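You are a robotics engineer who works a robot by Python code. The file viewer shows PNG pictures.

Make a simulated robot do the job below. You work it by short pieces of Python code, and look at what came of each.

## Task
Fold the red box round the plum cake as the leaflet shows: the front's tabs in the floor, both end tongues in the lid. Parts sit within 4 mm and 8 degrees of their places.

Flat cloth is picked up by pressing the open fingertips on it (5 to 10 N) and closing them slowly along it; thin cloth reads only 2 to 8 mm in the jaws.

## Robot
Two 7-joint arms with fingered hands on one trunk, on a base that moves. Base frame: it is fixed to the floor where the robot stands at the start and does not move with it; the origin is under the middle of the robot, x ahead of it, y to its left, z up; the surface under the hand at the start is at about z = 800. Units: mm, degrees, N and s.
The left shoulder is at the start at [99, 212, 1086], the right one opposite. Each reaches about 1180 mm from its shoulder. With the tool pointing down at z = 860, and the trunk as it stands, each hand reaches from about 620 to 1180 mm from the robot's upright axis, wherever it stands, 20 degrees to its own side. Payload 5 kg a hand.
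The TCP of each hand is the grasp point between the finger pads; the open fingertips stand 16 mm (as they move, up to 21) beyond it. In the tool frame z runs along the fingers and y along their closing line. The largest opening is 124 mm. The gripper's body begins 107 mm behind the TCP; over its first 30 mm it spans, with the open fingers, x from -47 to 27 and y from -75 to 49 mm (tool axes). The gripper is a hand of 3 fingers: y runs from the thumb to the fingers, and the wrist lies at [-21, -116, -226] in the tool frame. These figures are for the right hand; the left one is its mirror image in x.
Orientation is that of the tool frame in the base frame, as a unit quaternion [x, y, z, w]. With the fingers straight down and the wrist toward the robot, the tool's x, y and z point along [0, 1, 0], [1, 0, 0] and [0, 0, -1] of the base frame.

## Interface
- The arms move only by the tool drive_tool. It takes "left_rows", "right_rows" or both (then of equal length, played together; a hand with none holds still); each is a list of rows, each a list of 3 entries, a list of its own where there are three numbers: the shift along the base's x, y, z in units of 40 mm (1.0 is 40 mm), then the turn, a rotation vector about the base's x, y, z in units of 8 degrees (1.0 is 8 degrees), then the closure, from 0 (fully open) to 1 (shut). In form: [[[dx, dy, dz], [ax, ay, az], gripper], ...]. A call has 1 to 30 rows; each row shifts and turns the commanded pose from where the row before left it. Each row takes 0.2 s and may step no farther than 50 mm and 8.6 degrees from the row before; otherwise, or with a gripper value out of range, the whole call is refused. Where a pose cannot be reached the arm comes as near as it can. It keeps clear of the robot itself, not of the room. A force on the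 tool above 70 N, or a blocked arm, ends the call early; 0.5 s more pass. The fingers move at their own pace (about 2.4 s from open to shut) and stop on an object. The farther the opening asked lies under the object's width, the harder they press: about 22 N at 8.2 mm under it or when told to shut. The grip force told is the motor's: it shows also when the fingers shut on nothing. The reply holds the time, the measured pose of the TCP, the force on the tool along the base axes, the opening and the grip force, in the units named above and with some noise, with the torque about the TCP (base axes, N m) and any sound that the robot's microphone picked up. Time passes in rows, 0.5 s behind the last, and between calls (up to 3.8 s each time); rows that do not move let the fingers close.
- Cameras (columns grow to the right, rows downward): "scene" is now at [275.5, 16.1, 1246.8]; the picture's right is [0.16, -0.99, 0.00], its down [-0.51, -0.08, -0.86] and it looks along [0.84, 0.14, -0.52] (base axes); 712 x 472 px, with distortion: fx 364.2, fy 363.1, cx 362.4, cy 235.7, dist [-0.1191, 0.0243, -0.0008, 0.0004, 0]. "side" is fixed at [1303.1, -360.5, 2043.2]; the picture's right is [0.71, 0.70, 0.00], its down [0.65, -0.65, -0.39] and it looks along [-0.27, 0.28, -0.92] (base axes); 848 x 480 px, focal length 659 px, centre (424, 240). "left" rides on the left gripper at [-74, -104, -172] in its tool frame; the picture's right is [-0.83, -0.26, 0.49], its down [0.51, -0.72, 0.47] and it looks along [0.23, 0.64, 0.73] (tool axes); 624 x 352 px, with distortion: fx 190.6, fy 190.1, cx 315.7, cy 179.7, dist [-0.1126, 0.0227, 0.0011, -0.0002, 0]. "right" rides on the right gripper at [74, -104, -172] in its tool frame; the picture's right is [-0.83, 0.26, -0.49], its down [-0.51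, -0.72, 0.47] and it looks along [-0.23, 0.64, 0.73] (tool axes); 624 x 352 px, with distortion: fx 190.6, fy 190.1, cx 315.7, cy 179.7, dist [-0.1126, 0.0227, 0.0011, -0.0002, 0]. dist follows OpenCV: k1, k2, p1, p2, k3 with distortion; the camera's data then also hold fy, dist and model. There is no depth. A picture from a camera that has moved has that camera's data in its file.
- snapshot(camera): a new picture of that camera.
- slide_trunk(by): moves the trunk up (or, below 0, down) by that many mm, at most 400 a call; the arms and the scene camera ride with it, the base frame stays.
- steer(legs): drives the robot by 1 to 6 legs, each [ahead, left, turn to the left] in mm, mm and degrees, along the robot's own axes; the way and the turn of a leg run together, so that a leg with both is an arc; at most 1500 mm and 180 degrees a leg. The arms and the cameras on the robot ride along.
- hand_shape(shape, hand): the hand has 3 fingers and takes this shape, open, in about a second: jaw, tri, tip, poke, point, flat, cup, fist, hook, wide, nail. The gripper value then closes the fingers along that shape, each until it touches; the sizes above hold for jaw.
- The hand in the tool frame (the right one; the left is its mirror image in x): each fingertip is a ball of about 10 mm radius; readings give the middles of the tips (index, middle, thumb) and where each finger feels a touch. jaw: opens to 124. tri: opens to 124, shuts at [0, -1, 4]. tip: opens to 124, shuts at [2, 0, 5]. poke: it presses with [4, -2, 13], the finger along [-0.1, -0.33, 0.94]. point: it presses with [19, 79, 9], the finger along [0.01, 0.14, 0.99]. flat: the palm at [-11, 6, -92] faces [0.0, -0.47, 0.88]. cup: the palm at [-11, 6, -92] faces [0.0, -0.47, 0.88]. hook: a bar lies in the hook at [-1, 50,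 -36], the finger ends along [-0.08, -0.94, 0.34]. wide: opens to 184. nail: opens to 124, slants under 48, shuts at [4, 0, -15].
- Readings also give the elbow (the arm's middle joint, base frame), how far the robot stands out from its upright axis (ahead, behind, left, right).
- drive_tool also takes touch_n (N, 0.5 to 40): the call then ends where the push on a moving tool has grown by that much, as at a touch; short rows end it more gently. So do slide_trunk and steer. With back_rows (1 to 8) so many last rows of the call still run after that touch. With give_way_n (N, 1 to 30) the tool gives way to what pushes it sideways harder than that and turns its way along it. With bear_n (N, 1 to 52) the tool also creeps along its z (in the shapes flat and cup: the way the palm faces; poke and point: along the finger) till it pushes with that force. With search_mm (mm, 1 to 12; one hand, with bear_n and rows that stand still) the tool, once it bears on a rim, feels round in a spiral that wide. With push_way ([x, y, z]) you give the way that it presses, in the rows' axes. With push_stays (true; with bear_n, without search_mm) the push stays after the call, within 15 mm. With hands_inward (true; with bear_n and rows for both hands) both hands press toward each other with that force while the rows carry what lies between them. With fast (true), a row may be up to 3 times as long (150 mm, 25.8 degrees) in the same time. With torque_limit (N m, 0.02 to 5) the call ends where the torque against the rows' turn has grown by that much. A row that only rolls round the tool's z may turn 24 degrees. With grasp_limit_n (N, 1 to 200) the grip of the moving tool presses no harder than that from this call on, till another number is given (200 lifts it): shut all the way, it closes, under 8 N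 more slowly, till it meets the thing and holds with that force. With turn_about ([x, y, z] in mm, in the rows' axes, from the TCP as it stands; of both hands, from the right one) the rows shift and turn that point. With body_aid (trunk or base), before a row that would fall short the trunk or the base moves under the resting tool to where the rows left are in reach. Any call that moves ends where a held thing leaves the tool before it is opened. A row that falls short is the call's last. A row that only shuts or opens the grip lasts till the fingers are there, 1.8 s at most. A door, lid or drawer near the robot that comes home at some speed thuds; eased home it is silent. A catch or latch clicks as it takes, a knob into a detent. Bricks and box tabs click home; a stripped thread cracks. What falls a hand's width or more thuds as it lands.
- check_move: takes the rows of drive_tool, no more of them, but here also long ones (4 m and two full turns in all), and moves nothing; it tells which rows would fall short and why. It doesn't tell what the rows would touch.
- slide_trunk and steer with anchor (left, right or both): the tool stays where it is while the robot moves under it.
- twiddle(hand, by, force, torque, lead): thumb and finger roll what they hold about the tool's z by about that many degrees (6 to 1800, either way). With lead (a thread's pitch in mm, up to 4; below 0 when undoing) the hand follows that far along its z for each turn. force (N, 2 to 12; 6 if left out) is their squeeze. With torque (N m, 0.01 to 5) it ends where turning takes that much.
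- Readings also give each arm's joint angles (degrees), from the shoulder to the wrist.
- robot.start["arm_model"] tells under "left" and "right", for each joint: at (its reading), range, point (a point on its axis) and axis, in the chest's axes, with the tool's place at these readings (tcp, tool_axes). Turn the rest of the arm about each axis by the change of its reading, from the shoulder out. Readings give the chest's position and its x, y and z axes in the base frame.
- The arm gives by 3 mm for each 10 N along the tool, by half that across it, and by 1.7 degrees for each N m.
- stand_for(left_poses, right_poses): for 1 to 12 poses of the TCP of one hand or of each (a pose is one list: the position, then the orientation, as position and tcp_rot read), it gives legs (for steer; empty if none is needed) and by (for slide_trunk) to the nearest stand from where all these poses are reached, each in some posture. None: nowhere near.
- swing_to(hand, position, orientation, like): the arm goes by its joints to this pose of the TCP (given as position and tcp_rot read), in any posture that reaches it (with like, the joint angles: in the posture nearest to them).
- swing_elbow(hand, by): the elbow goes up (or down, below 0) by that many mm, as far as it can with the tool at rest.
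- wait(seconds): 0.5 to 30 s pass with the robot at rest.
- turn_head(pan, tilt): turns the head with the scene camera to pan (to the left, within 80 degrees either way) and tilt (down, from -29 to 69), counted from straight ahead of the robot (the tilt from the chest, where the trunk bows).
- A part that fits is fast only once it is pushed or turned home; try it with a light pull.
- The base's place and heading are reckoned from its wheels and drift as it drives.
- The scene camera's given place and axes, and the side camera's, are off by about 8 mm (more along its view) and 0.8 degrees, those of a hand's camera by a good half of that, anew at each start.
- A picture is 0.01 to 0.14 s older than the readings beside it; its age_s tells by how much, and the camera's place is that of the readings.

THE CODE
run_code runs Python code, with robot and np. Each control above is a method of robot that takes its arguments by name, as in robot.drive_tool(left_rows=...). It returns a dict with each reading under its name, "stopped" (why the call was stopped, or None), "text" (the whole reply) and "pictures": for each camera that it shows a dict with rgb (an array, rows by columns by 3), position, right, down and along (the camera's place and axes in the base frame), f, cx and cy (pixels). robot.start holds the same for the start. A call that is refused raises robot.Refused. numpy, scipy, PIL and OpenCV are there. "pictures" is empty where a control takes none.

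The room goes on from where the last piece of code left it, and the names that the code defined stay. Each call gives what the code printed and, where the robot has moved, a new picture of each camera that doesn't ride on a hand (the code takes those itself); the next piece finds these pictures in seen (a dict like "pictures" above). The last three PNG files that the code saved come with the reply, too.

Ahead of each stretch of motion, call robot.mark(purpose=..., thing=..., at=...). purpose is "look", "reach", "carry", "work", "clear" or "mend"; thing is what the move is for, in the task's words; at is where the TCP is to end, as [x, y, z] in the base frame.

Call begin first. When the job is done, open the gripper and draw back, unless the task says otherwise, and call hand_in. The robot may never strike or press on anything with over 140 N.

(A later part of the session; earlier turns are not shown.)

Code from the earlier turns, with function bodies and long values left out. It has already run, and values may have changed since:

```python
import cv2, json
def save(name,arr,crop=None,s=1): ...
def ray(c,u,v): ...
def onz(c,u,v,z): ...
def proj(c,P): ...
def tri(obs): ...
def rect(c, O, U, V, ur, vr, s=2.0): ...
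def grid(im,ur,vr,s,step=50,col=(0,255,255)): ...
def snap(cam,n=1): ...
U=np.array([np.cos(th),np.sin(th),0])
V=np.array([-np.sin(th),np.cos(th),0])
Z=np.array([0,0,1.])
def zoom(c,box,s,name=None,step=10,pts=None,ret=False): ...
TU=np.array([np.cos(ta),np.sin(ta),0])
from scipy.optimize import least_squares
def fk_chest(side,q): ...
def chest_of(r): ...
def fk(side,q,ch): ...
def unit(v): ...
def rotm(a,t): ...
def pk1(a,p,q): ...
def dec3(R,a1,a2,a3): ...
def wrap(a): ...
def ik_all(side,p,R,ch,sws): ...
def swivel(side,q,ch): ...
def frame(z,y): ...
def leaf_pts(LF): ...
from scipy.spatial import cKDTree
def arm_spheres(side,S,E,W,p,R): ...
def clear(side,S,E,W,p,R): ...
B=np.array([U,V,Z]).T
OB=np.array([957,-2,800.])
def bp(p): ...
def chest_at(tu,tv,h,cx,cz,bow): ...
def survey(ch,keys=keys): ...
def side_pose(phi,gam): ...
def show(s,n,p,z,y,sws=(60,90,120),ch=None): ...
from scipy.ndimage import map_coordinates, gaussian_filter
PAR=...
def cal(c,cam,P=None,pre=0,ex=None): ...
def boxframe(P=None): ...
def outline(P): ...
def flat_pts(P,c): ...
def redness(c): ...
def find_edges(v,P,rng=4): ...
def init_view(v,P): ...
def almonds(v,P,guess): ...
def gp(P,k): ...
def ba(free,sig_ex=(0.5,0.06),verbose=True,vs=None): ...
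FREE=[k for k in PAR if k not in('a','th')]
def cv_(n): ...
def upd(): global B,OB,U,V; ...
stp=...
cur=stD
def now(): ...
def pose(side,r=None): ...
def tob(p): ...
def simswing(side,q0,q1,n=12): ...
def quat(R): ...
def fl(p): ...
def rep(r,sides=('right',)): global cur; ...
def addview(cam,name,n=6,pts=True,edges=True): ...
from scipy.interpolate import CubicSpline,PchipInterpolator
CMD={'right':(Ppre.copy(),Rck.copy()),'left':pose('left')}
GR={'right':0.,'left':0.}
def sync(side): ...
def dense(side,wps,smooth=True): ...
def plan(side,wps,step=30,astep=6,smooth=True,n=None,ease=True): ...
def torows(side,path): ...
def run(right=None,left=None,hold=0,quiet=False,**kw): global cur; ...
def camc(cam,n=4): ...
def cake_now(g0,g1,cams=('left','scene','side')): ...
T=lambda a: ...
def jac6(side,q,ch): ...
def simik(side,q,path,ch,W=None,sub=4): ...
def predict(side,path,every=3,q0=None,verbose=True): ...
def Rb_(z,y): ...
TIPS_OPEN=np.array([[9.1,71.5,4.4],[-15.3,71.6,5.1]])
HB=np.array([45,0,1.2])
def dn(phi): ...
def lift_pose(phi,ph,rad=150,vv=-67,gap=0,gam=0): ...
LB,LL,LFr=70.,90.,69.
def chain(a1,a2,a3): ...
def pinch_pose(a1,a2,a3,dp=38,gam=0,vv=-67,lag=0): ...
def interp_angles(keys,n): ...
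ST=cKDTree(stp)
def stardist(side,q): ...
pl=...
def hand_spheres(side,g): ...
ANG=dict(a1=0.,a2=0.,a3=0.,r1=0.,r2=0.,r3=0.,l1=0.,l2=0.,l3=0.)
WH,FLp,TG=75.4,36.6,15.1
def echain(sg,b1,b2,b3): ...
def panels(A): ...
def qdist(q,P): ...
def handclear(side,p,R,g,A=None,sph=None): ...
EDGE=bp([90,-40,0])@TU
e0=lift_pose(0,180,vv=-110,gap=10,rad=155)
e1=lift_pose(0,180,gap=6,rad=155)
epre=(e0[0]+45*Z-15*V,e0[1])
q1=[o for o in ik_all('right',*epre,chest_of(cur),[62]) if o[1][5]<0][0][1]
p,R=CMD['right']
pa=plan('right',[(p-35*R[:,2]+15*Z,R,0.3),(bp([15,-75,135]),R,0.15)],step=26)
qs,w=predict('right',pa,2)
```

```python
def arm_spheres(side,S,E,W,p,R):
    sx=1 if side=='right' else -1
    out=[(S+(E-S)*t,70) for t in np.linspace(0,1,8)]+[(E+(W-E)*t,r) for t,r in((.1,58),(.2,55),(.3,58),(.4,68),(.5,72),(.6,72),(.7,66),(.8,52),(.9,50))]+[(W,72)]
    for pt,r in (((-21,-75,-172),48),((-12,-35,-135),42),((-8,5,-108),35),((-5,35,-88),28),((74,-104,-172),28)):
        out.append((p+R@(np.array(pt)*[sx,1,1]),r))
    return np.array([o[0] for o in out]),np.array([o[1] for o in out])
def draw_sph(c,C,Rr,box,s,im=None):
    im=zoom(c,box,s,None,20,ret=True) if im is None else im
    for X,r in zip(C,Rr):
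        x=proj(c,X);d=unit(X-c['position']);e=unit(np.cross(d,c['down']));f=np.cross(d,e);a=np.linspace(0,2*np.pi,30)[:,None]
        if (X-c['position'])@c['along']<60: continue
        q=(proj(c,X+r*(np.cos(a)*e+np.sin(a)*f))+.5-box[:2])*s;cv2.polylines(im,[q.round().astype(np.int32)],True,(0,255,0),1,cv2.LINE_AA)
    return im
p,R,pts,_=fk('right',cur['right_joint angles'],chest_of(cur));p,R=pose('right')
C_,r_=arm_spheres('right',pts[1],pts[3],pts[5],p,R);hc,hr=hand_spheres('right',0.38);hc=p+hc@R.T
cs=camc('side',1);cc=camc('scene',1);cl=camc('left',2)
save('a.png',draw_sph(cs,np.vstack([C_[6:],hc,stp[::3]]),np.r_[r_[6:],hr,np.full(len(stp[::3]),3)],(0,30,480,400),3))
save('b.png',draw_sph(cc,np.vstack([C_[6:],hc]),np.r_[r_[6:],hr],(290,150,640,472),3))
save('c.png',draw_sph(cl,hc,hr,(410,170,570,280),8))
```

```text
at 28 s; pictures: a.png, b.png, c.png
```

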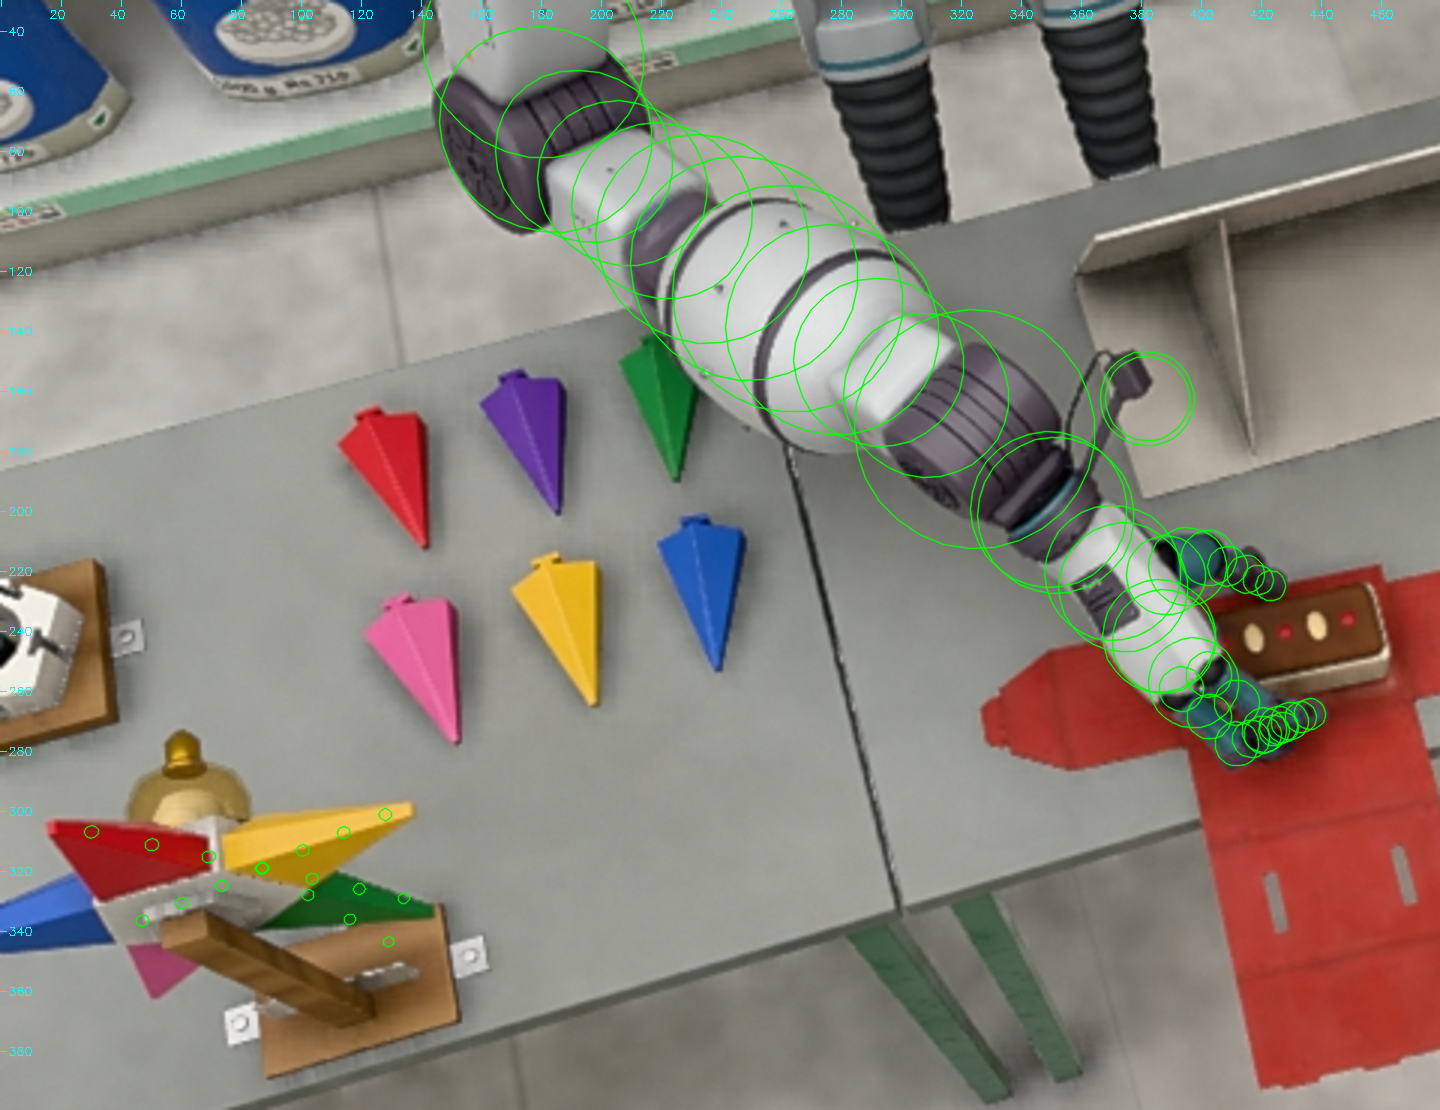

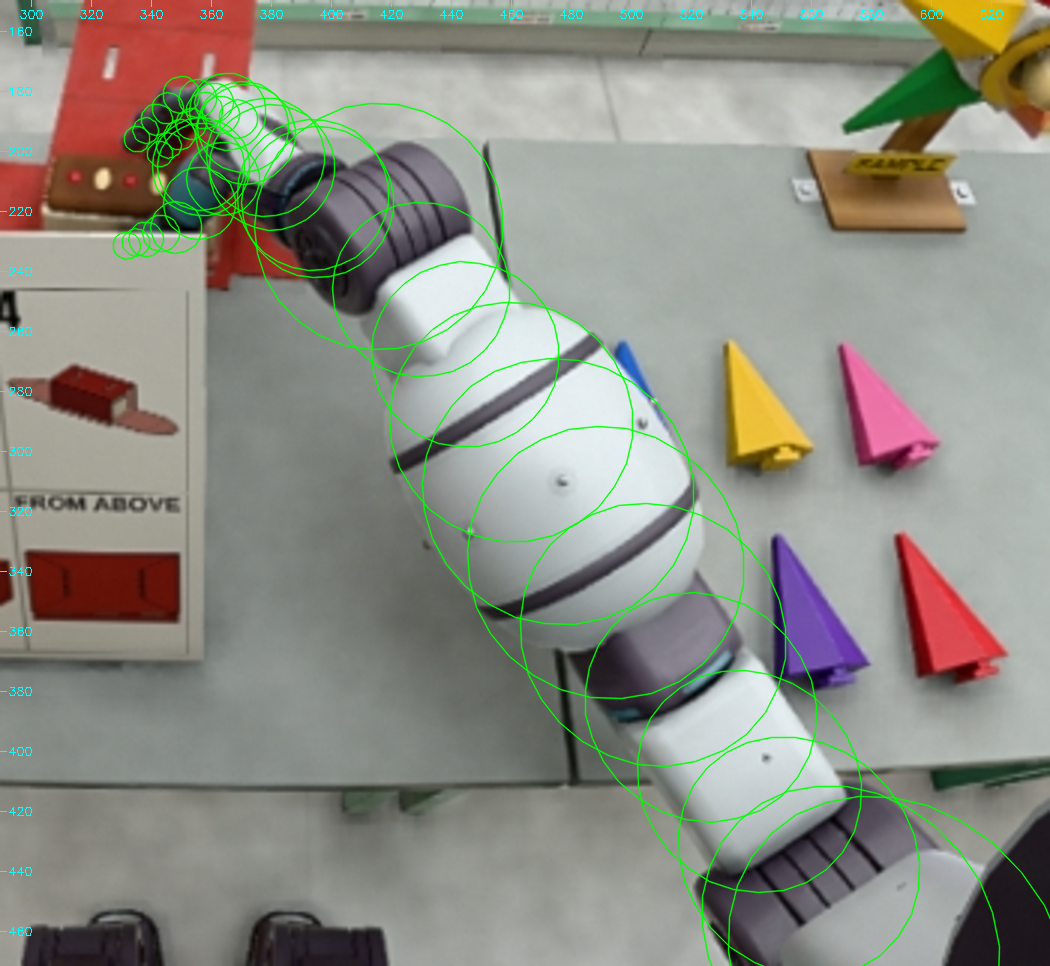

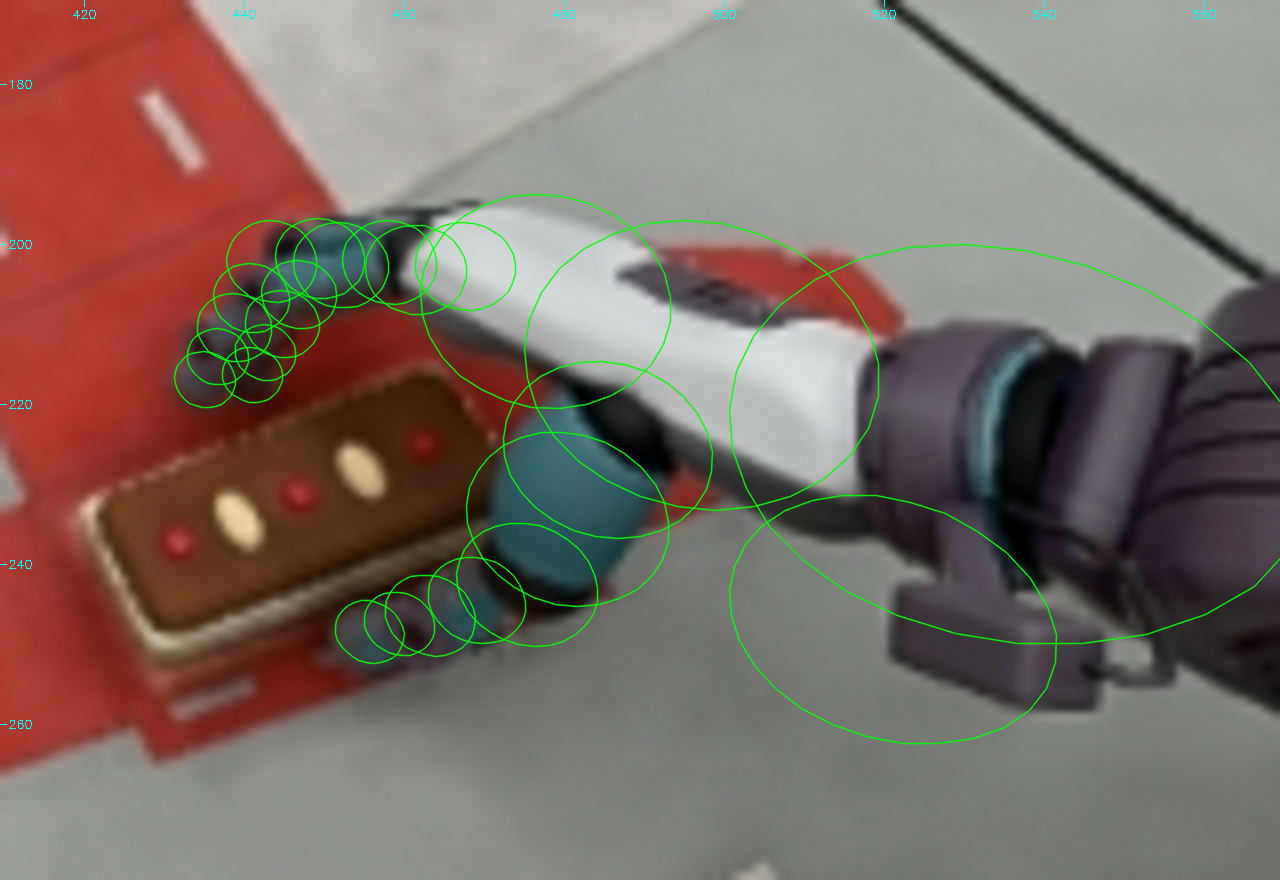

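```python
def tilt(Rl,beta): return Rl@rotm([1,0,0],-np.radians(beta))   # z toward +y
def lift_pose(phi,ph,rad=155,vv=-66,gap=0,gam=0,beta=0):
    d,n=dn(phi);Rl=tilt(frame(*side_pose(ph,gam)),beta);t=TIPS_OPEN@Rl.T
    p=HB+rad*d-t.mean(0)-n*60;p[1]=-66-t[:,1].min()
    c,r=hand_spheres('right',0);c=c[:14];r=r[:14];A=dict(ANG,a1=phi,a2=0,a3=0);Q=panels(A)
    for it in range(40):
        P=p+c@Rl.T;dd=min((qdist(Q[k],P)-r).min() for k in('lid','front'))
        p=p+n*dd*0.8
    p=p-n*gap;p[1]+=vv+66
    return bp(p),B@Rl
e0=lift_pose(0,180,vv=-100,gap=9,beta=22);e1=lift_pose(0,180,gap=5,beta=22)
fs=np.arange(0,106,5)
pl=[(*lift_pose(f,180-f*72/105,beta=22*(1-f/105)),0.) for f in fs]
ch=chest_of(cur)
for swm in (60,70,80):
    em=(bp([150,-95,165]),e0[1])
    qm=[o for o in ik_all('right',*em,ch,[swm]) if o[1][5]<0][0][1]
    sv=CMD['right'],GR['right'];CMD['right']=em;GR['right']=0.
    pb=plan('right',[(e0[0]+45*Z-6*V-8*U,e0[1],0),(*e0,0),(*e1,0)],step=22);CMD['right'],GR['right']=sv
    qb,w=predict('right',pb,q0=qm,verbose=False);qs2,w2=predict('right',pl,q0=qb[-1],verbose=False)
    mv=[(*pinch_pose(100,0,5,42,25,-63),0)]
    ro=[(*pinch_pose(*a,42,25,-63),1) for a in interp_angles([(100,0,5),(90,25,70),(80,40,110),(60,100,95),(85,70,95)],30)]
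    qs3,w3=predict('right',mv+ro,q0=qs2[-1],verbose=False)
    print(swm,qm.round(),w.round(),qb[-1].round(),w2.round(),qs2[-1].round(),w3.round())
    if swm==70: QM=qm;PB=pb
for t in np.linspace(0,1,7):
    q=qs[-1]+(QM-qs[-1])*t;p_,R_,pts,_=fk('right',q,ch);print(tob(p_).round(),np.round(clear('right',pts[1],pts[3],pts[5],p_,R_)),handclear('right',p_,R_,0.1))
for P_,R_,g in PB: print(tob(P_).round(),handclear('right',P_,R_,g))
for (P_,R_,g),f in list(zip(pl,fs))[::2]:
    c,r_=hand_spheres('right',0);print(f,tob(P_).round(),handclear('right',P_,R_,0,dict(ANG,a1=f),(c[14:],r_[14:])))
```

```text
60 [ 61.  35. -52.  88.  79. -77. 133.] [79. 77. 39.] [ 60.  23. -55.  66.  76. -69. 122.] [62. 83.  8.] [  54.   24.  -39.   65.  121. -100.  164.] [102.  46.   8.]
70 [ 68.  39. -64.  88.  86. -69. 134.] [73. 77. 39.] [ 66.  26. -66.  66.  84. -64. 123.] [50. 83. 12.] [ 59.  29. -52.  65. 130. -94. 160.] [84. 46. 12.]
80 [ 76.  41. -77.  88.  93. -62. 134.] [70. 77. 39.] [ 72.  28. -78.  66.  93. -58. 123.] [43. 83. 16.] [ 64.  32. -65.  65. 139. -90. 156.] [70. 46. 13.]
[ 15. -75. 135.] [95. 67.] {'cake': 74, 'back': 109, 'table': 111, 'floor': 114}
[ 23. -37. 140.] [120.  79.] {'cake': 72, 'back': 98, 'table': 101, 'lid': 103}
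[ 34. -17. 142.] [138. 110.] {'cake': 66, 'back': 87, 'table': 89, 'lid': 91}
[ 52. -13. 144.] [167. 127.] {'cake': 64, 'back': 77, 'table': 80, 'lid': 81}
[ 78. -26. 147.] [140. 121.] {'cake': 71, 'back': 72, 'lid': 74, 'table': 75}
[112. -54. 153.] [114. 124.] {'back': 76, 'lid': 76, 'table': 81, 'cake': 87}
[150. -95. 165.] [101. 141.] {'lid': 97, 'back': 99, 'table': 100, 'front': 107}
[158. -93. 155.] {'lid': 83, 'back': 87, 'table': 89, 'front': 90}
[167. -92. 144.] {'lid': 72, 'front': 77, 'back': 80, 'table': 85}
[177. -90. 129.] {'lid': 58, 'front': 61, 'back': 72, 'table': 80}
[186. -87. 112.] {'lid': 42, 'front': 43, 'back': 66, 'table': 78}
[194. -84.  92.] {'lid': 26, 'front': 26, 'back': 62, 'table': 77}
[198. -81.  67.] {'front': 15, 'lid': 15, 'back': 61, 'table': 73}
[201. -79.  46.] {'front': 22, 'lid': 22, 'back': 67, 'table': 74}
[204. -74.  42.] {'front': 22, 'lid': 22, 'back': 70, 'table': 78}
[204. -60.  43.] {'front': 15, 'lid': 15, 'back': 67, 'table': 78}
[203. -43.  46.] {'front': 4, 'lid': 4, 'back': 61, 'table': 78}
0 [203. -43.  51.] {'lid': 74, 'front': 74, 'table': 98, 'back': 102}
10 [212. -46.  76.] {'front': 70, 'lid': 72, 'back': 118, 'table': 122}
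20 [217. -48. 101.] {'front': 62, 'lid': 72, 'back': 132, 'table': 141}
30 [218. -51. 124.] {'front': 54, 'lid': 75, 'back': 143, 'table': 157}
40 [214. -53. 144.] {'front': 47, 'lid': 79, 'back': 151, 'table': 167}
50 [205. -56. 162.] {'front': 51, 'lid': 83, 'back': 155, 'table': 174}
60 [192. -59. 175.] {'front': 63, 'lid': 88, 'back': 156, 'table': 175}
70 [174. -61. 185.] {'front': 74, 'lid': 91, 'back': 153, 'table': 173}
80 [152. -64. 189.] {'front': 84, 'lid': 93, 'back': 147, 'table': 168}
90 [127. -66. 187.] {'front': 90, 'lid': 93, 'back': 138, 'table': 159}
100 [ 99. -69. 179.] {'front': 92, 'lid': 92, 'back': 126, 'table': 149}
at 28 s; pictures: none, as the robot has not moved
```

```python
def goto(side,p,R,q):
    r=robot.swing_to(hand=side,position=fl(p),orientation=quat(R),like=fl(q));CMD[side]=(np.array(p),R);rep(r,(side,));return r
robot.mark(purpose="clear",thing="plum cake",at=fl(pa[-1][0]))
pa[-1]=(pa[-1][0],pa[-1][1],0.)
r=run(right=pa,quiet=True)
robot.mark(purpose="reach",thing="red box",at=fl(e1[0]))
qm=[o for o in ik_all('right',*em,chest_of(cur),[75]) if o[1][5]<0][0][1]
goto('right',*em,qm)
v=addview('right','R8',pts=False);v2=addview('left','L8',pts=False)
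ba(FREE,verbose=False);find_edges(v,PAR,1.5);ba(FREE);upd()
save('a.png',v['c']['rgb'],None,2)
```

```text
t 32.9 stopped: None {}
  right [149.8 -94.7 165.4] z [-0.    0.93 -0.37] y [ 0.   -0.37 -0.93] F [ 0.5 -0.5  0.2] open 116.3 0.0
    q [ 70  40 -67  88  88 -68 134] sw 73 clear [101. 141.] tips [[9.4, 71.1, 4.0], [-16.5, 72.6, 4.7], [0.3, -72.7, 2.2]]
S0 260 rms 0.17 [ 0.01  0.02 -0.   -0.    0.    0.  ]
C0 183 rms 0.21 [-0.06  0.15 -0.11  0.03  0.01  0.01]
R0 227 rms 0.18 [ 0.03  0.23  0.5   0.04 -0.06  0.05]
L0 106 rms 0.23 [-0.13  0.   -0.06  0.01  0.03  0.03]
C1 171 rms 0.17 [-0.08 -0.01 -0.08  0.    0.02 -0.01]
R1 225 rms 0.19 [-0.17 -0.23  0.12 -0.01  0.01 -0.04]
L1 168 rms 0.22 [ 0.27 -0.22  0.1  -0.05 -0.04 -0.03]
C2 161 rms 0.15 [ 0.15  0.07  0.06  0.01 -0.02  0.01]
C3 207 rms 0.25 [-0.13 -0.2   0.08 -0.04  0.03  0.  ]
R3 213 rms 0.17 [-0.26 -0.19 -0.06 -0.03  0.04  0.04]
L3 244 rms 0.18 [ 0.03  0.11 -0.12  0.02 -0.01  0.  ]
R4 221 rms 0.32 [ 0.14  0.45 -0.07  0.02  0.03  0.  ]
R5 190 rms 0.23 [ 0.04  0.53  0.31  0.02 -0.04  0.04]
R6 155 rms 0.25 [-0.18 -0.22 -0.07  0.01  0.03 -0.05]
R7 151 rms 0.31 [ 0.26 -0.37 -0.5   0.01  0.04 -0.03]
R8 132 rms 0.18 [ 0.11 -0.09 -0.06 -0.02 -0.01  0.01]
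L8 240 rms 0.18 [-0.02  0.07  0.01  0.01 -0.   -0.01]
bx 959.47±0.83, by 12.07±0.81, bth -31.75±0.07, tz 801.21±0.87, lip 57.97±0.11, b 79.88±0.28, c 77.76±0.11, end 274.02±0.42, wa 43.85±0.08, s1 155.02±0.44, s2 192.02±0.49, s3 206.89±0.33, f2 23.29±0.38, t2 18.36±1.46, t3 13.36±1.46, sl0 140.06±0.61, sl1 179.82±0.61, sv0 37.54±0.17, sv1 46.99±0.18, dx 0.39±0.69, dy 1.82±0.79, dth 1.23±0.06, sidetx 24.03±4.77, sidety -8.71±6.32, sidetz 5.50±1.84, siderx -0.12±0.28, sidery -0.62±0.21, siderz -0.92±0.10, scenetx -0.28±1.63, scenety 6.77±1.37, scenetz -12.05±1.38, scenerx -0.08±0.08, scenery 0.41±0.09, scenerz -0.37±0.07, lefttx 4.38±1.48, leftty -1.08±1.37, lefttz 4.12±1.27, leftrx -0.11±0.09, leftry -0.01±0.12, leftrz -0.01±0.10, righttx 1.42±0.79, rightty -5.87±0.62, righttz 3.86±0.97, rightrx 0.23±0.05, rightry 0.14±0.06, rightrz 0.45±0.07, a0x 772.30±0.82, a0y -44.96±0.85, a0z 848.91±0.92, a1x 761.59±0.81, a1y -85.53±0.85, a1z 848.97±0.94
at 35 s; pictures: scene, side, a.png
```

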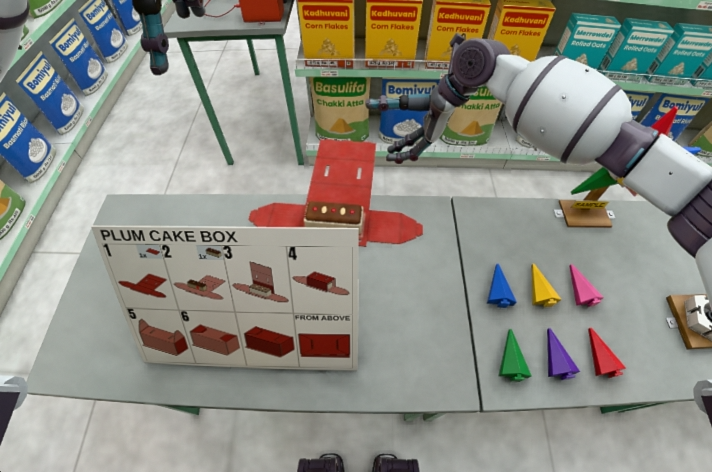

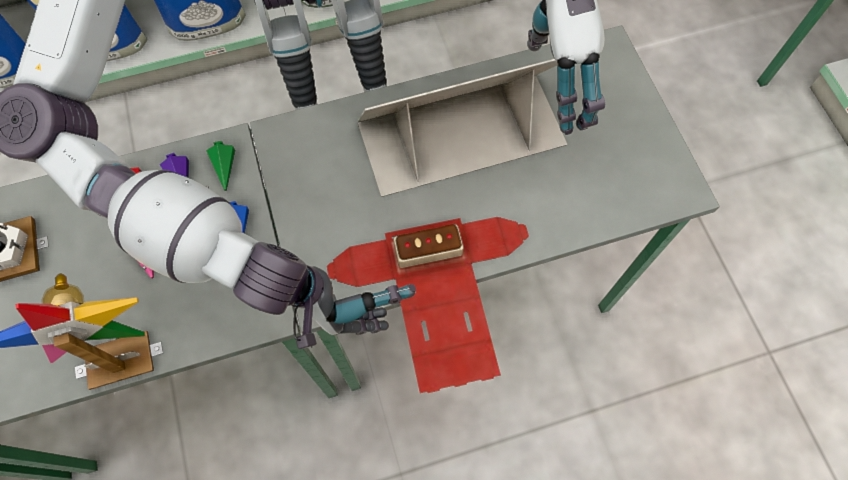

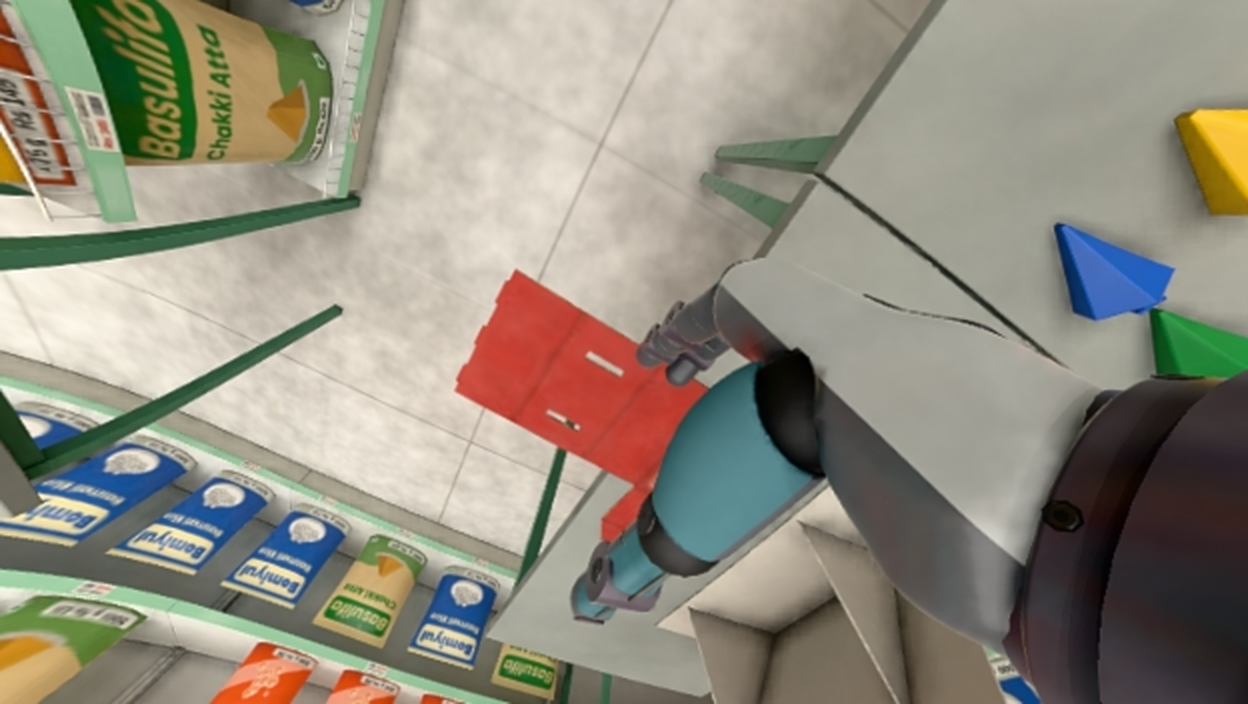

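```python
e0=lift_pose(0,180,vv=-100,gap=9,beta=22);e1=lift_pose(0,180,gap=4,beta=22)
def lp(f): return (*lift_pose(f,180-min(f,105)*72/105,beta=22*max(0,1-f/105)),0.)
pb=plan('right',[(e0[0]+45*Z-6*V-8*U,e0[1],0),(*e0,0),(*e1,0)],step=22)
pl=[lp(f) for f in (0,2,5,9,13,17,21,25)]
predict('right',pb+pl,6)
r=run(right=pb,quiet=True)
robot.mark(purpose="work",thing="red box",at=fl(lp(105)[0]))
r=run(right=pl,hold=3)
def wire(c,A,box,s,O=None,Bm=None,side=None,col=(0,255,0)):
    im=zoom(c,box,s,None,20,ret=True);O=OB if O is None else O;Bm=B if Bm is None else Bm
    for k,q in panels(A).items():
        P=np.vstack([np.linspace(q[i],q[(i+1)%4],8) for i in range(4)]);x=(proj(c,O+P@Bm.T)+.5-box[:2])*s
        cv2.polylines(im,[(x*8).round().astype(np.int32)],True,col,1,cv2.LINE_AA,3)
    return im
BOXES={'side':(310,165,550,405),'scene':(240,90,440,290),'left':(360,120,560,320),'right':(170,60,450,340)}
def look(A=None,name='a.png',cams=('side','scene','left','right'),n=3,boxes={},size=700):
    global CS
    CS={k:camc(k,n) for k in cams};ims=[]
    for k in cams:
        b=boxes.get(k,BOXES[k]);s=size/(b[2]-b[0]);im=wire(CS[k],A,b,s) if A is not None else zoom(CS[k],b,s,None,20,ret=True)
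        o=np.zeros((size,size,3),np.uint8);h=min(size,im.shape[0]);w=min(size,im.shape[1]);o[:h,:w]=im[:h,:w];ims.append(o)
    if len(ims)%2: ims.append(ims[0]*0)
    save(name,np.vstack([np.hstack(ims[i:i+2]) for i in range(0,len(ims),2)]))
ANG['a1']=25;look(ANG)
```

```text
0 [159. -94. 154.] [ 70  38 -67  85  88 -67 133] sw 72 [ 97. 134.]  
6 [201. -79.  45.] [ 66  30 -68  68  88 -63 121] sw 71 [72. 76.]  
12 [208. -45.  64.] [ 68  26 -68  64  90 -66 122] sw 69 [95. 93.]  
17 [218. -50. 113.] [ 72  22 -65  54 100 -79 122] sw 66 [100. 125.]  
rows 18 worst leaf,table,joint [72. 76. 36.]
t 41.6 stopped: None {'left_mean force': [-0.1, -0.41, -0.29], 'right_mean force': [-0.44, -0.13, -1.25], 'right_touch': [None, [-20.0, 65.1, 1.5], None]}
  right [218.9 -48.5 113. ] z [-0.09  0.96 -0.27] y [-0.28 -0.28 -0.92] F [-0.3 -0.3 -1.3] open 114.9 0.1
    q [ 72  22 -64  54 100 -79 122] sw 66 clear [100. 126.] tips [[7.6, 70.8, 3.1], [-15.7, 72.0, 3.9], [0.3, -72.7, 2.2]]
    err right [0.6 1.1 0.4] [ 0.3 -0.2  0.2]
at 44 s; pictures: scene, side, a.png
```

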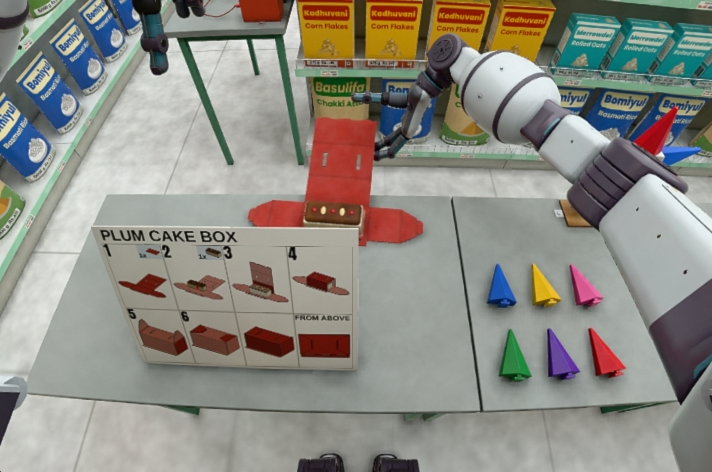

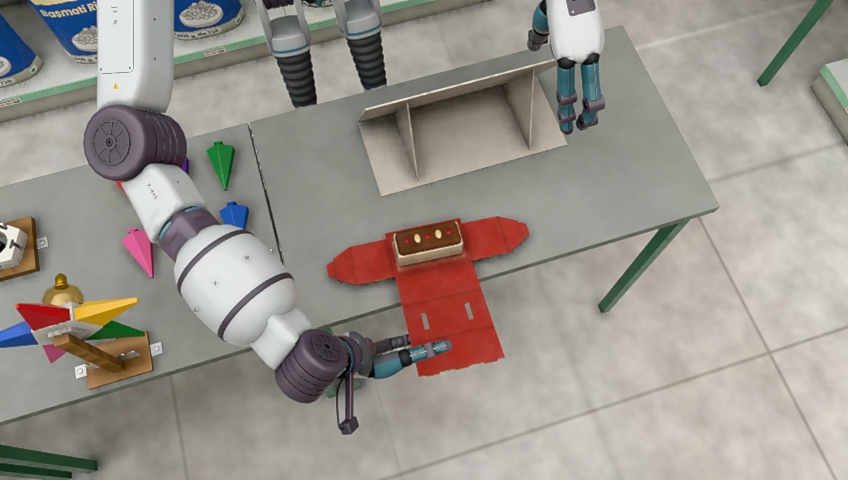

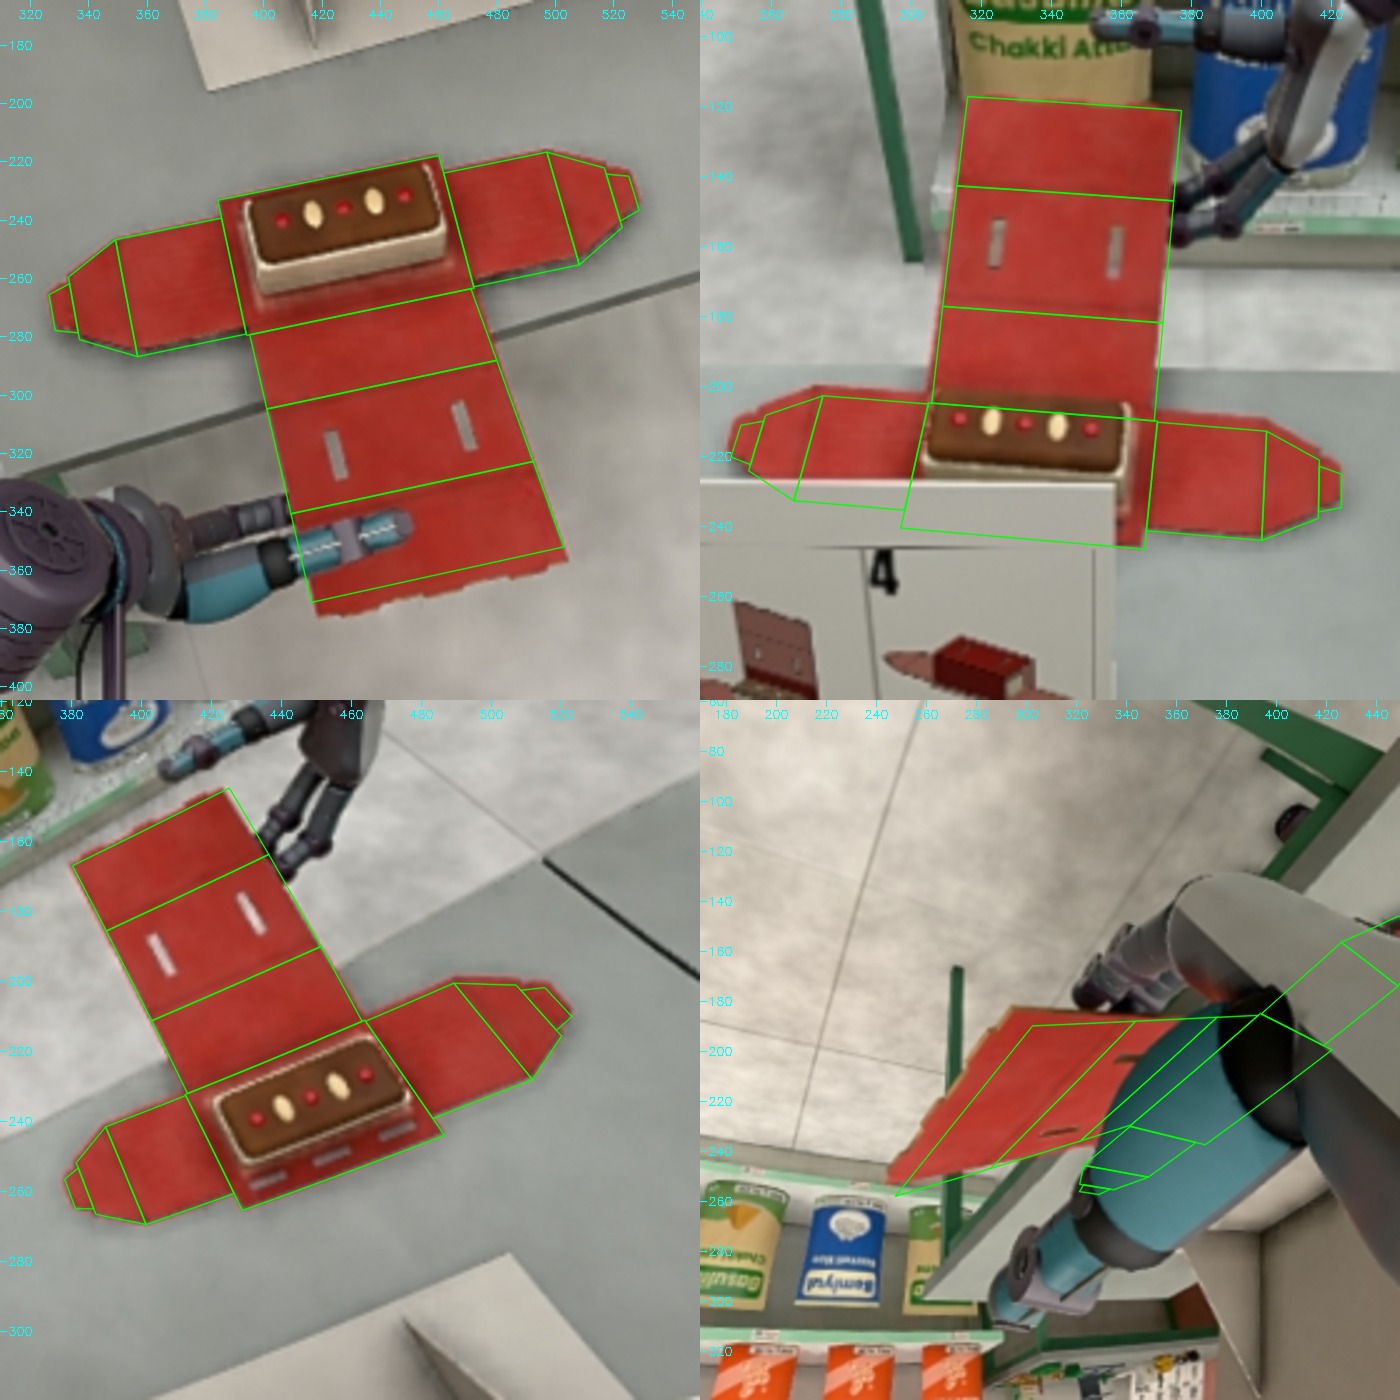

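```python
STATE=dict(ANG,du=0.,dv=0.,dw=0.,yaw=0.,pitch=0.,roll=0.)
def boxT(S):
    Rm=rotm(Z,np.radians(S['yaw']))@rotm([0,1,0],-np.radians(S['pitch']))@rotm([1,0,0],np.radians(S['roll']))
    piv=np.array([-58.,0,0]);Rz=rotm(Z,np.radians(S['yaw']))
    return OB+B@(np.array([S['du'],S['dv'],S['dw']])+Rz@piv-Rm@piv),B@Rm
def edge_list(S):
    Q=panels(S);E=[]
    def add(k,a,b,c,ext=None):   # edge a->b, c a point inside the panel
        q=Q[k];n=unit(np.cross(q[1]-q[0],q[3]-q[0]));t=unit(b-a);m=np.cross(t,n);m=m*np.sign(m@(a-c));E.append((k,a,b,m,n))
    for k,idx in dict(floor=(0,),back=(1,2,3),lid=(0,1,2,3),front=(0,1,3)).items():
        q=Q[k]
        for i in idx: add(k,q[i],q[(i+1)%4],q.mean(0))
    q=Q['floor'];add('floor',q[0],q[0]+[13,0,0],q.mean(0));add('floor',q[1],q[1]+[13,0,0],q.mean(0))
    q=Q['front'];L=lambda t:q[2]+(q[3]-q[2])*t
    for a,b in((0,.08),(.26,.41),(.59,.74),(.92,1)): add('front',L(a),L(b),q.mean(0))
    for s in 'rl':
        for k,idx in dict(wall=(1,2,3),flap=(0,1,2,3),tongue=(1,2,3)).items():
            q=Q[s+k]
            for i in idx: add(s+k,q[i],q[(i+1)%4],q.mean(0))
    return E
EL0=edge_list(STATE);ES=[(i,t) for i,e in enumerate(EL0) for L in [np.linalg.norm(e[2]-e[1])] for t in (np.linspace(3.5/L,1-3.5/L,max(2,int(L/5))) if L>14 else [.5])]
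EI=np.array([e[0] for e in ES]);ET=np.array([e[1] for e in ES])[:,None]
def edge_pts(S):
    E=edge_list(S);O,Bm=boxT(S);a,b,m,n=[np.array([e[j] for e in E])[EI] for j in(1,2,3,4)]
    return O+(a+(b-a)*ET)@Bm.T,(b-a)@Bm.T/np.linalg.norm(b-a,axis=1)[:,None],m@Bm.T,n@Bm.T
def vis_pts(c,X,T,M,N):
    s=np.sign(((c['position']-X)*N).sum(1))[:,None];return X+1.2*s*N
def chroma(c):
    if 'chr' not in c:
        f=c['rgb'].astype(float);c['chr']=(f[...,0]-f[...,1]-0.7*np.clip(f[...,1]-f[...,2],0,None))
    return c['chr']
def occl(c,X,S):
    O,Bm=boxT(S);P=(X-O)@Bm;C=(c['position']-O)@Bm;d=C-P;d/=np.linalg.norm(d,axis=1)[:,None];hid=np.zeros(len(P),bool)
    for k,q in panels(S).items():
        n=unit(np.cross(q[1]-q[0],q[3]-q[0]));den=d@n;t=((q[0]-P)@n)/np.where(np.abs(den)<1e-6,1e-6,den);H=P+t[:,None]*d;ins=np.abs(t)>5
        for i in range(4): ins&=(np.cross(unit(q[(i+1)%4]-q[i]),H-q[i])@n)>=1.
        hid|=ins
    for side in('left','right'):
        p,R,pts,_=fk(side,cur[side+'_joint angles'],chest_of(cur));p,R=pose(side);a,ar=arm_spheres(side,pts[1],pts[3],pts[5],p,R);h,hr=hand_spheres(side,max(0,1-cur[side+'_opening']/124))
        Cs=np.vstack([a[:18],p+h[:-1]@R.T]);Rs=np.r_[ar[:18],hr[:-1]];D=c['position']-X;Ld=np.linalg.norm(D,axis=1);D/=Ld[:,None]
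        for cc_,rr in zip(Cs,Rs):
            if np.linalg.norm(cc_-c['position'])<rr+15: continue
            t=((cc_-X)*D).sum(1);hid|=(t>0)&(t<Ld)&(np.linalg.norm(X+t[:,None]*D-cc_,axis=1)<rr*0.95)
    return hid
def detect(c,S,rng):
    X,T,M,N=edge_pts(S);hid=occl(c,X,S);X=vis_pts(c,X,T,M,N);x=proj(c,X);t=proj(c,X+T)-x;t/=np.linalg.norm(t,axis=1)[:,None]+1e-9
    m=np.stack([t[:,1],-t[:,0]],1);mm=((proj(c,X+M)-x)*m).sum(1);m*=np.sign(mm)[:,None];sc=np.linalg.norm(proj(c,X+c['right'])-x,axis=1)
    ds=np.arange(-rng-2,rng+2.01,.25);pr=x[:,None,:]+ds[None,:,None]*m[:,None,:];val=map_coordinates(chroma(c),[pr[...,1],pr[...,0]],order=1,cval=-500);out=[]
    dirn=(X-c['position']);front=(dirn@c['along'])/np.linalg.norm(dirn,axis=1)>0.4
    for i in range(len(x)):
        y=val[i]
        if hid[i] or not front[i] or y.min()<-200 or abs(mm[i])<0.15*sc[i]: continue
        gr=y[:-8]-y[8:];j=np.argmax(gr-np.abs(ds[4:-4])*2)
        if gr[j]<38 or j==0 or j==len(gr)-1: continue
        lo=max(0,j-3);hi=min(len(y),j+12);seg=y[lo:hi]
        if seg.max()<52 or seg.min()>28: continue
        g=np.clip(seg[:-1]-seg[1:],0,None)**2;d=(g*(ds[lo:hi-1]+.125)).sum()/g.sum();out.append((i,*(x[i]+d*m[i]),*m[i]))
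    return np.array(out).reshape(-1,5)
def track(free,S=None,cams=None,rngs=(8,5,3,2),manual=(),verbose=True):
    global STATE,DET
    S=dict(S or STATE);cams=cams or list(CS);S0_=dict(S)
    for rng in rngs:
        DET={k:detect(CS[k],S,rng) for k in cams}
        def res(x):
            T_=dict(S);T_.update(zip(free,x));E=edge_pts(T_);o=[]
            for k,e in DET.items():
                if len(e): i=e[:,0].astype(int);o.append(((proj(CS[k],vis_pts(CS[k],*E)[i])-e[:,1:3])*e[:,3:5]).sum(1)/0.5)
            for k,fn,u in manual:
                O,Bm=boxT(T_);o.append((proj(CS[k],O+Bm@fn(T_))-u)/0.2)
            o.append((x-[S0_[k] for k in free])/25);return np.concatenate(o)
        s=least_squares(res,[S[k] for k in free],loss='cauchy',f_scale=max(1,rng/1.5),max_nfev=25);S.update(zip(free,s.x))
    sd=np.sqrt(np.diag(np.linalg.pinv(s.jac.T@s.jac)))
    if verbose: print({k:len(e) for k,e in DET.items()},'med %.2f'%np.median(np.abs(s.fun)),', '.join('%s %.1f±%.1f'%(k,S[k],d) for k,d in zip(free,sd)))
    STATE=S;return S
def draw(S=None,name='a.png',cams=None,boxes={},size=700,lines=True):
    S=S or STATE;O,Bm=boxT(S);ims=[]
    for k in cams or list(CS):
        b=boxes.get(k,BOXES[k]);s=size/(b[2]-b[0]);im=wire(CS[k],S,b,s,O,Bm) if lines else zoom(CS[k],b,s,None,20,ret=True)
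        o=np.zeros((size,size,3),np.uint8);h=min(size,im.shape[0]);w=min(size,im.shape[1]);o[:h,:w]=im[:h,:w];ims.append(o)
    if len(ims)%2: ims.append(ims[0]*0)
    save(name,np.vstack([np.hstack(ims[i:i+2]) for i in range(0,len(ims),2)]))
def shoot(cams=('side','scene','left','right'),n=3):
    global CS;CS={k:camc(k,n) for k in cams}
STATE.update(a1=17,pitch=5)
track(['du','dv','yaw','pitch','roll','a1','a2','a3','r1','l1']);draw()
```

```text
{'side': 234, 'scene': 201, 'left': 249, 'right': 68} med 0.25 du 0.6±0.1, dv 0.5±0.1, yaw 0.4±0.0, pitch 7.1±0.2, roll 0.3±0.1, a1 10.7±0.6, a2 2.4±0.7, a3 0.7±0.6, r1 0.7±0.3, l1 -0.4±0.3
at 44 s; pictures: a.png
```

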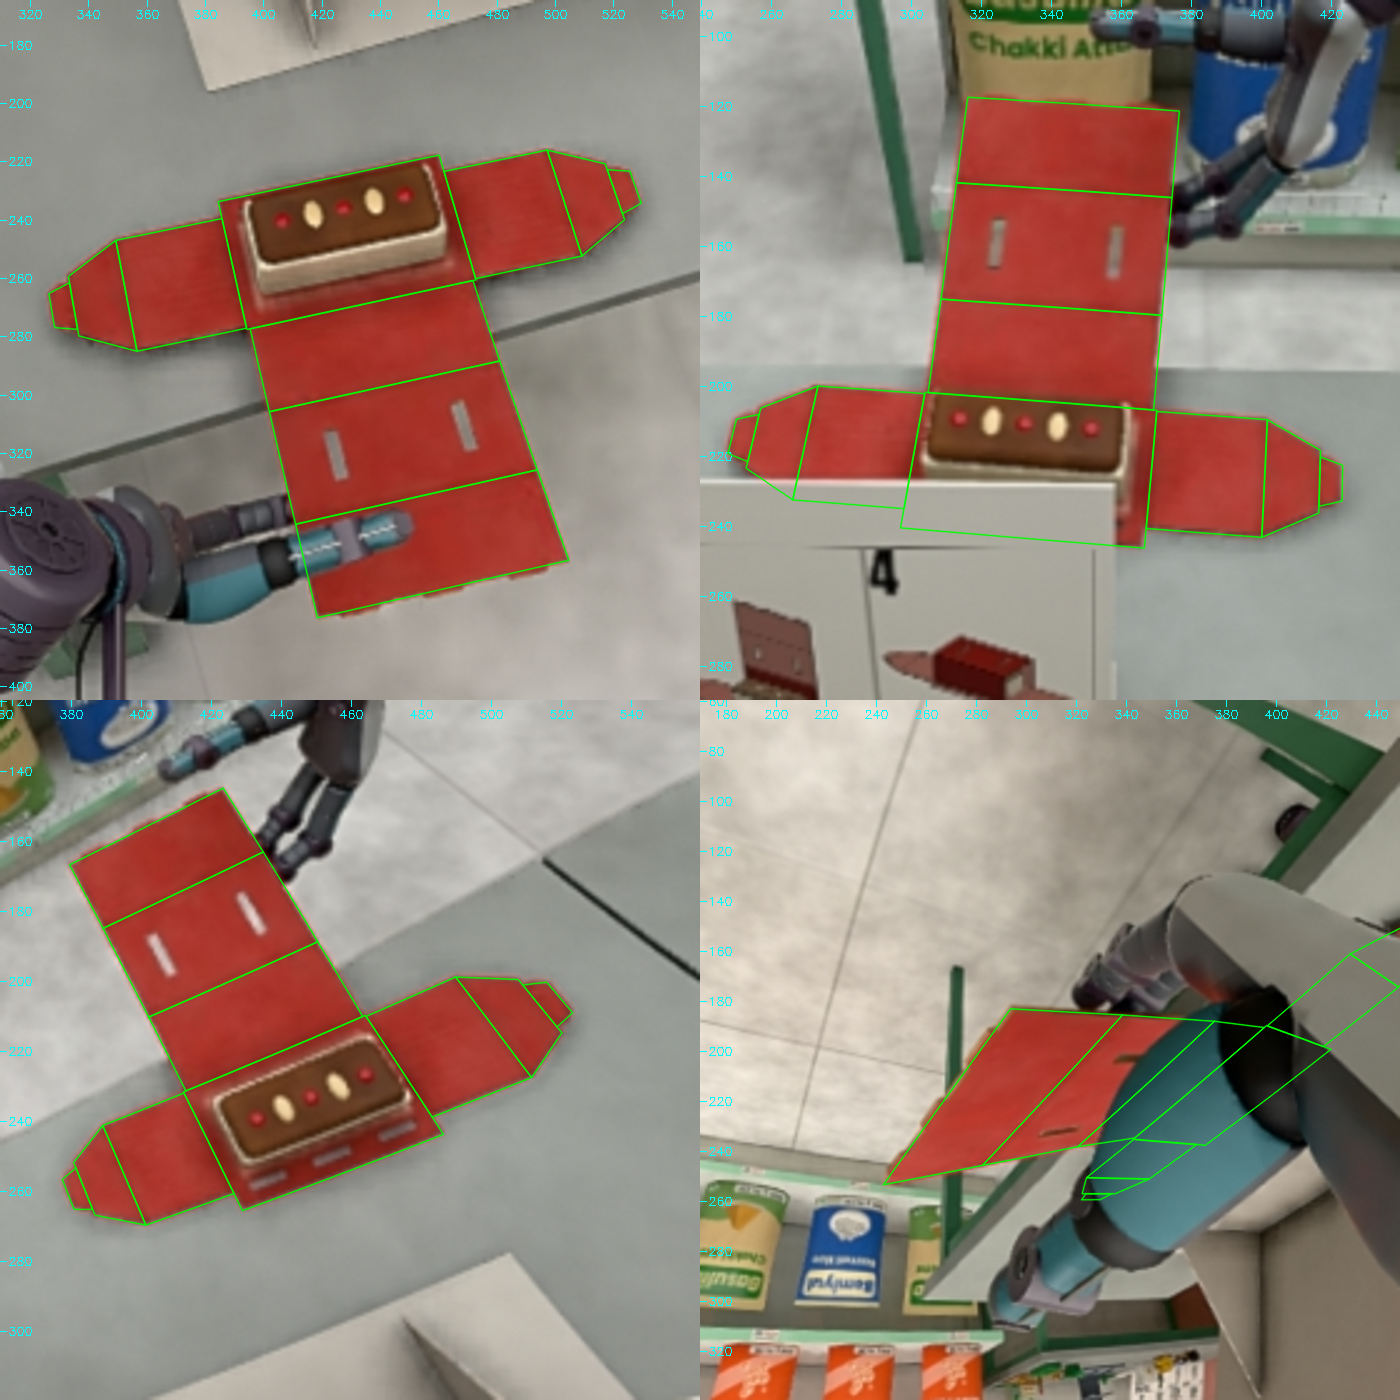

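```python
yw=np.radians(18)
Rpin=Rb_([0,0,-1],[-np.sin(yw),-np.cos(yw),0])@rotm([1,0,0],np.radians(1.5))
gpin=0.70
Ppin=bp([15,155,2.4+14.5])
for t in ([-8.5,29,5],[15.5,29,5],[0,-29,3.5]): print(tob(Ppin+Rpin@t).round(1))
ch=chest_of(cur);Pp0=Ppin+75*Z
for sw in (105,115,125):
    for o in ik_all('left',Pp0,Rpin,ch,[sw]):
        if o[1][5]<0:
            sv=CMD['left'];CMD['left']=(Pp0,Rpin);pth=plan('left',[(Ppin,Rpin,gpin)],step=15);CMD['left']=sv
            qs,w=predict('left',pth,q0=o[1],verbose=False);print(sw,o[1].round(),qs[-1].round(),round(swivel('left',qs[-1],ch)),w.round())
            if sw==115: QL=o[1]
simswing('left',cur['left_joint angles'],QL,9)
for A in (dict(ANG,a1=105),dict(ANG,a1=90,a2=90,a3=90)): print(handclear('left',Ppin,Rpin,gpin,dict(A,l1=-30)))
print(cur['left_joint angles'])
```

```text
[ -2.  130.2  11.1]
[ 20.8 122.8  11.1]
[ 24.  182.7  14.2]
105 [  94.   48. -108.   87.  125.  -60.  -91.] [  88.   44. -109.   81.  125.  -57.  -96.] 107 [74. 75. 38.]
115 [ 102.   45. -122.   87.  135.  -55.  -96.] [  96.   42. -122.   81.  136.  -52. -101.] 117 [97. 75. 25.]
125 [ 109.   41. -134.   87.  146.  -50. -103.] [ 102.   38. -133.   81.  147.  -48. -107.] 126 [116.  75.  13.]
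0.0 [-29. 185. 471.] z [ 0.  0. -1.] [168. 346.]
0.12 [-28. 144. 417.] z [-0.14  0.13 -0.98] [166. 359.]
0.25 [-31. 112. 366.] z [-0.2   0.23 -0.95] [167. 373.]
0.38 [-35.  91. 316.] z [-0.22  0.28 -0.94] [169. 356.]
0.5 [-38.  78. 267.] z [-0.22  0.27 -0.94] [163. 309.]
0.62 [-36.  75. 220.] z [-0.2   0.22 -0.96] [151. 266.]
0.75 [-28.  85. 174.] z [-0.17  0.14 -0.98] [148. 226.]
0.88 [-11. 110. 131.] z [-0.1   0.07 -0.99] [141. 187.]
1.0 [ 15. 155.  92.] z [ 0.01  0.02 -1.  ] [138. 150.]
{'table': 2, 'back': 9, 'lid': 11, 'cake': 16}
{'table': 2, 'lid': 8, 'cake': 16, 'lwall': 19}
[69.0, 50.5, -29.4, 127.4, 57.8, -108.7, 49.1]
at 44 s; pictures: none, as the robot has not moved
```

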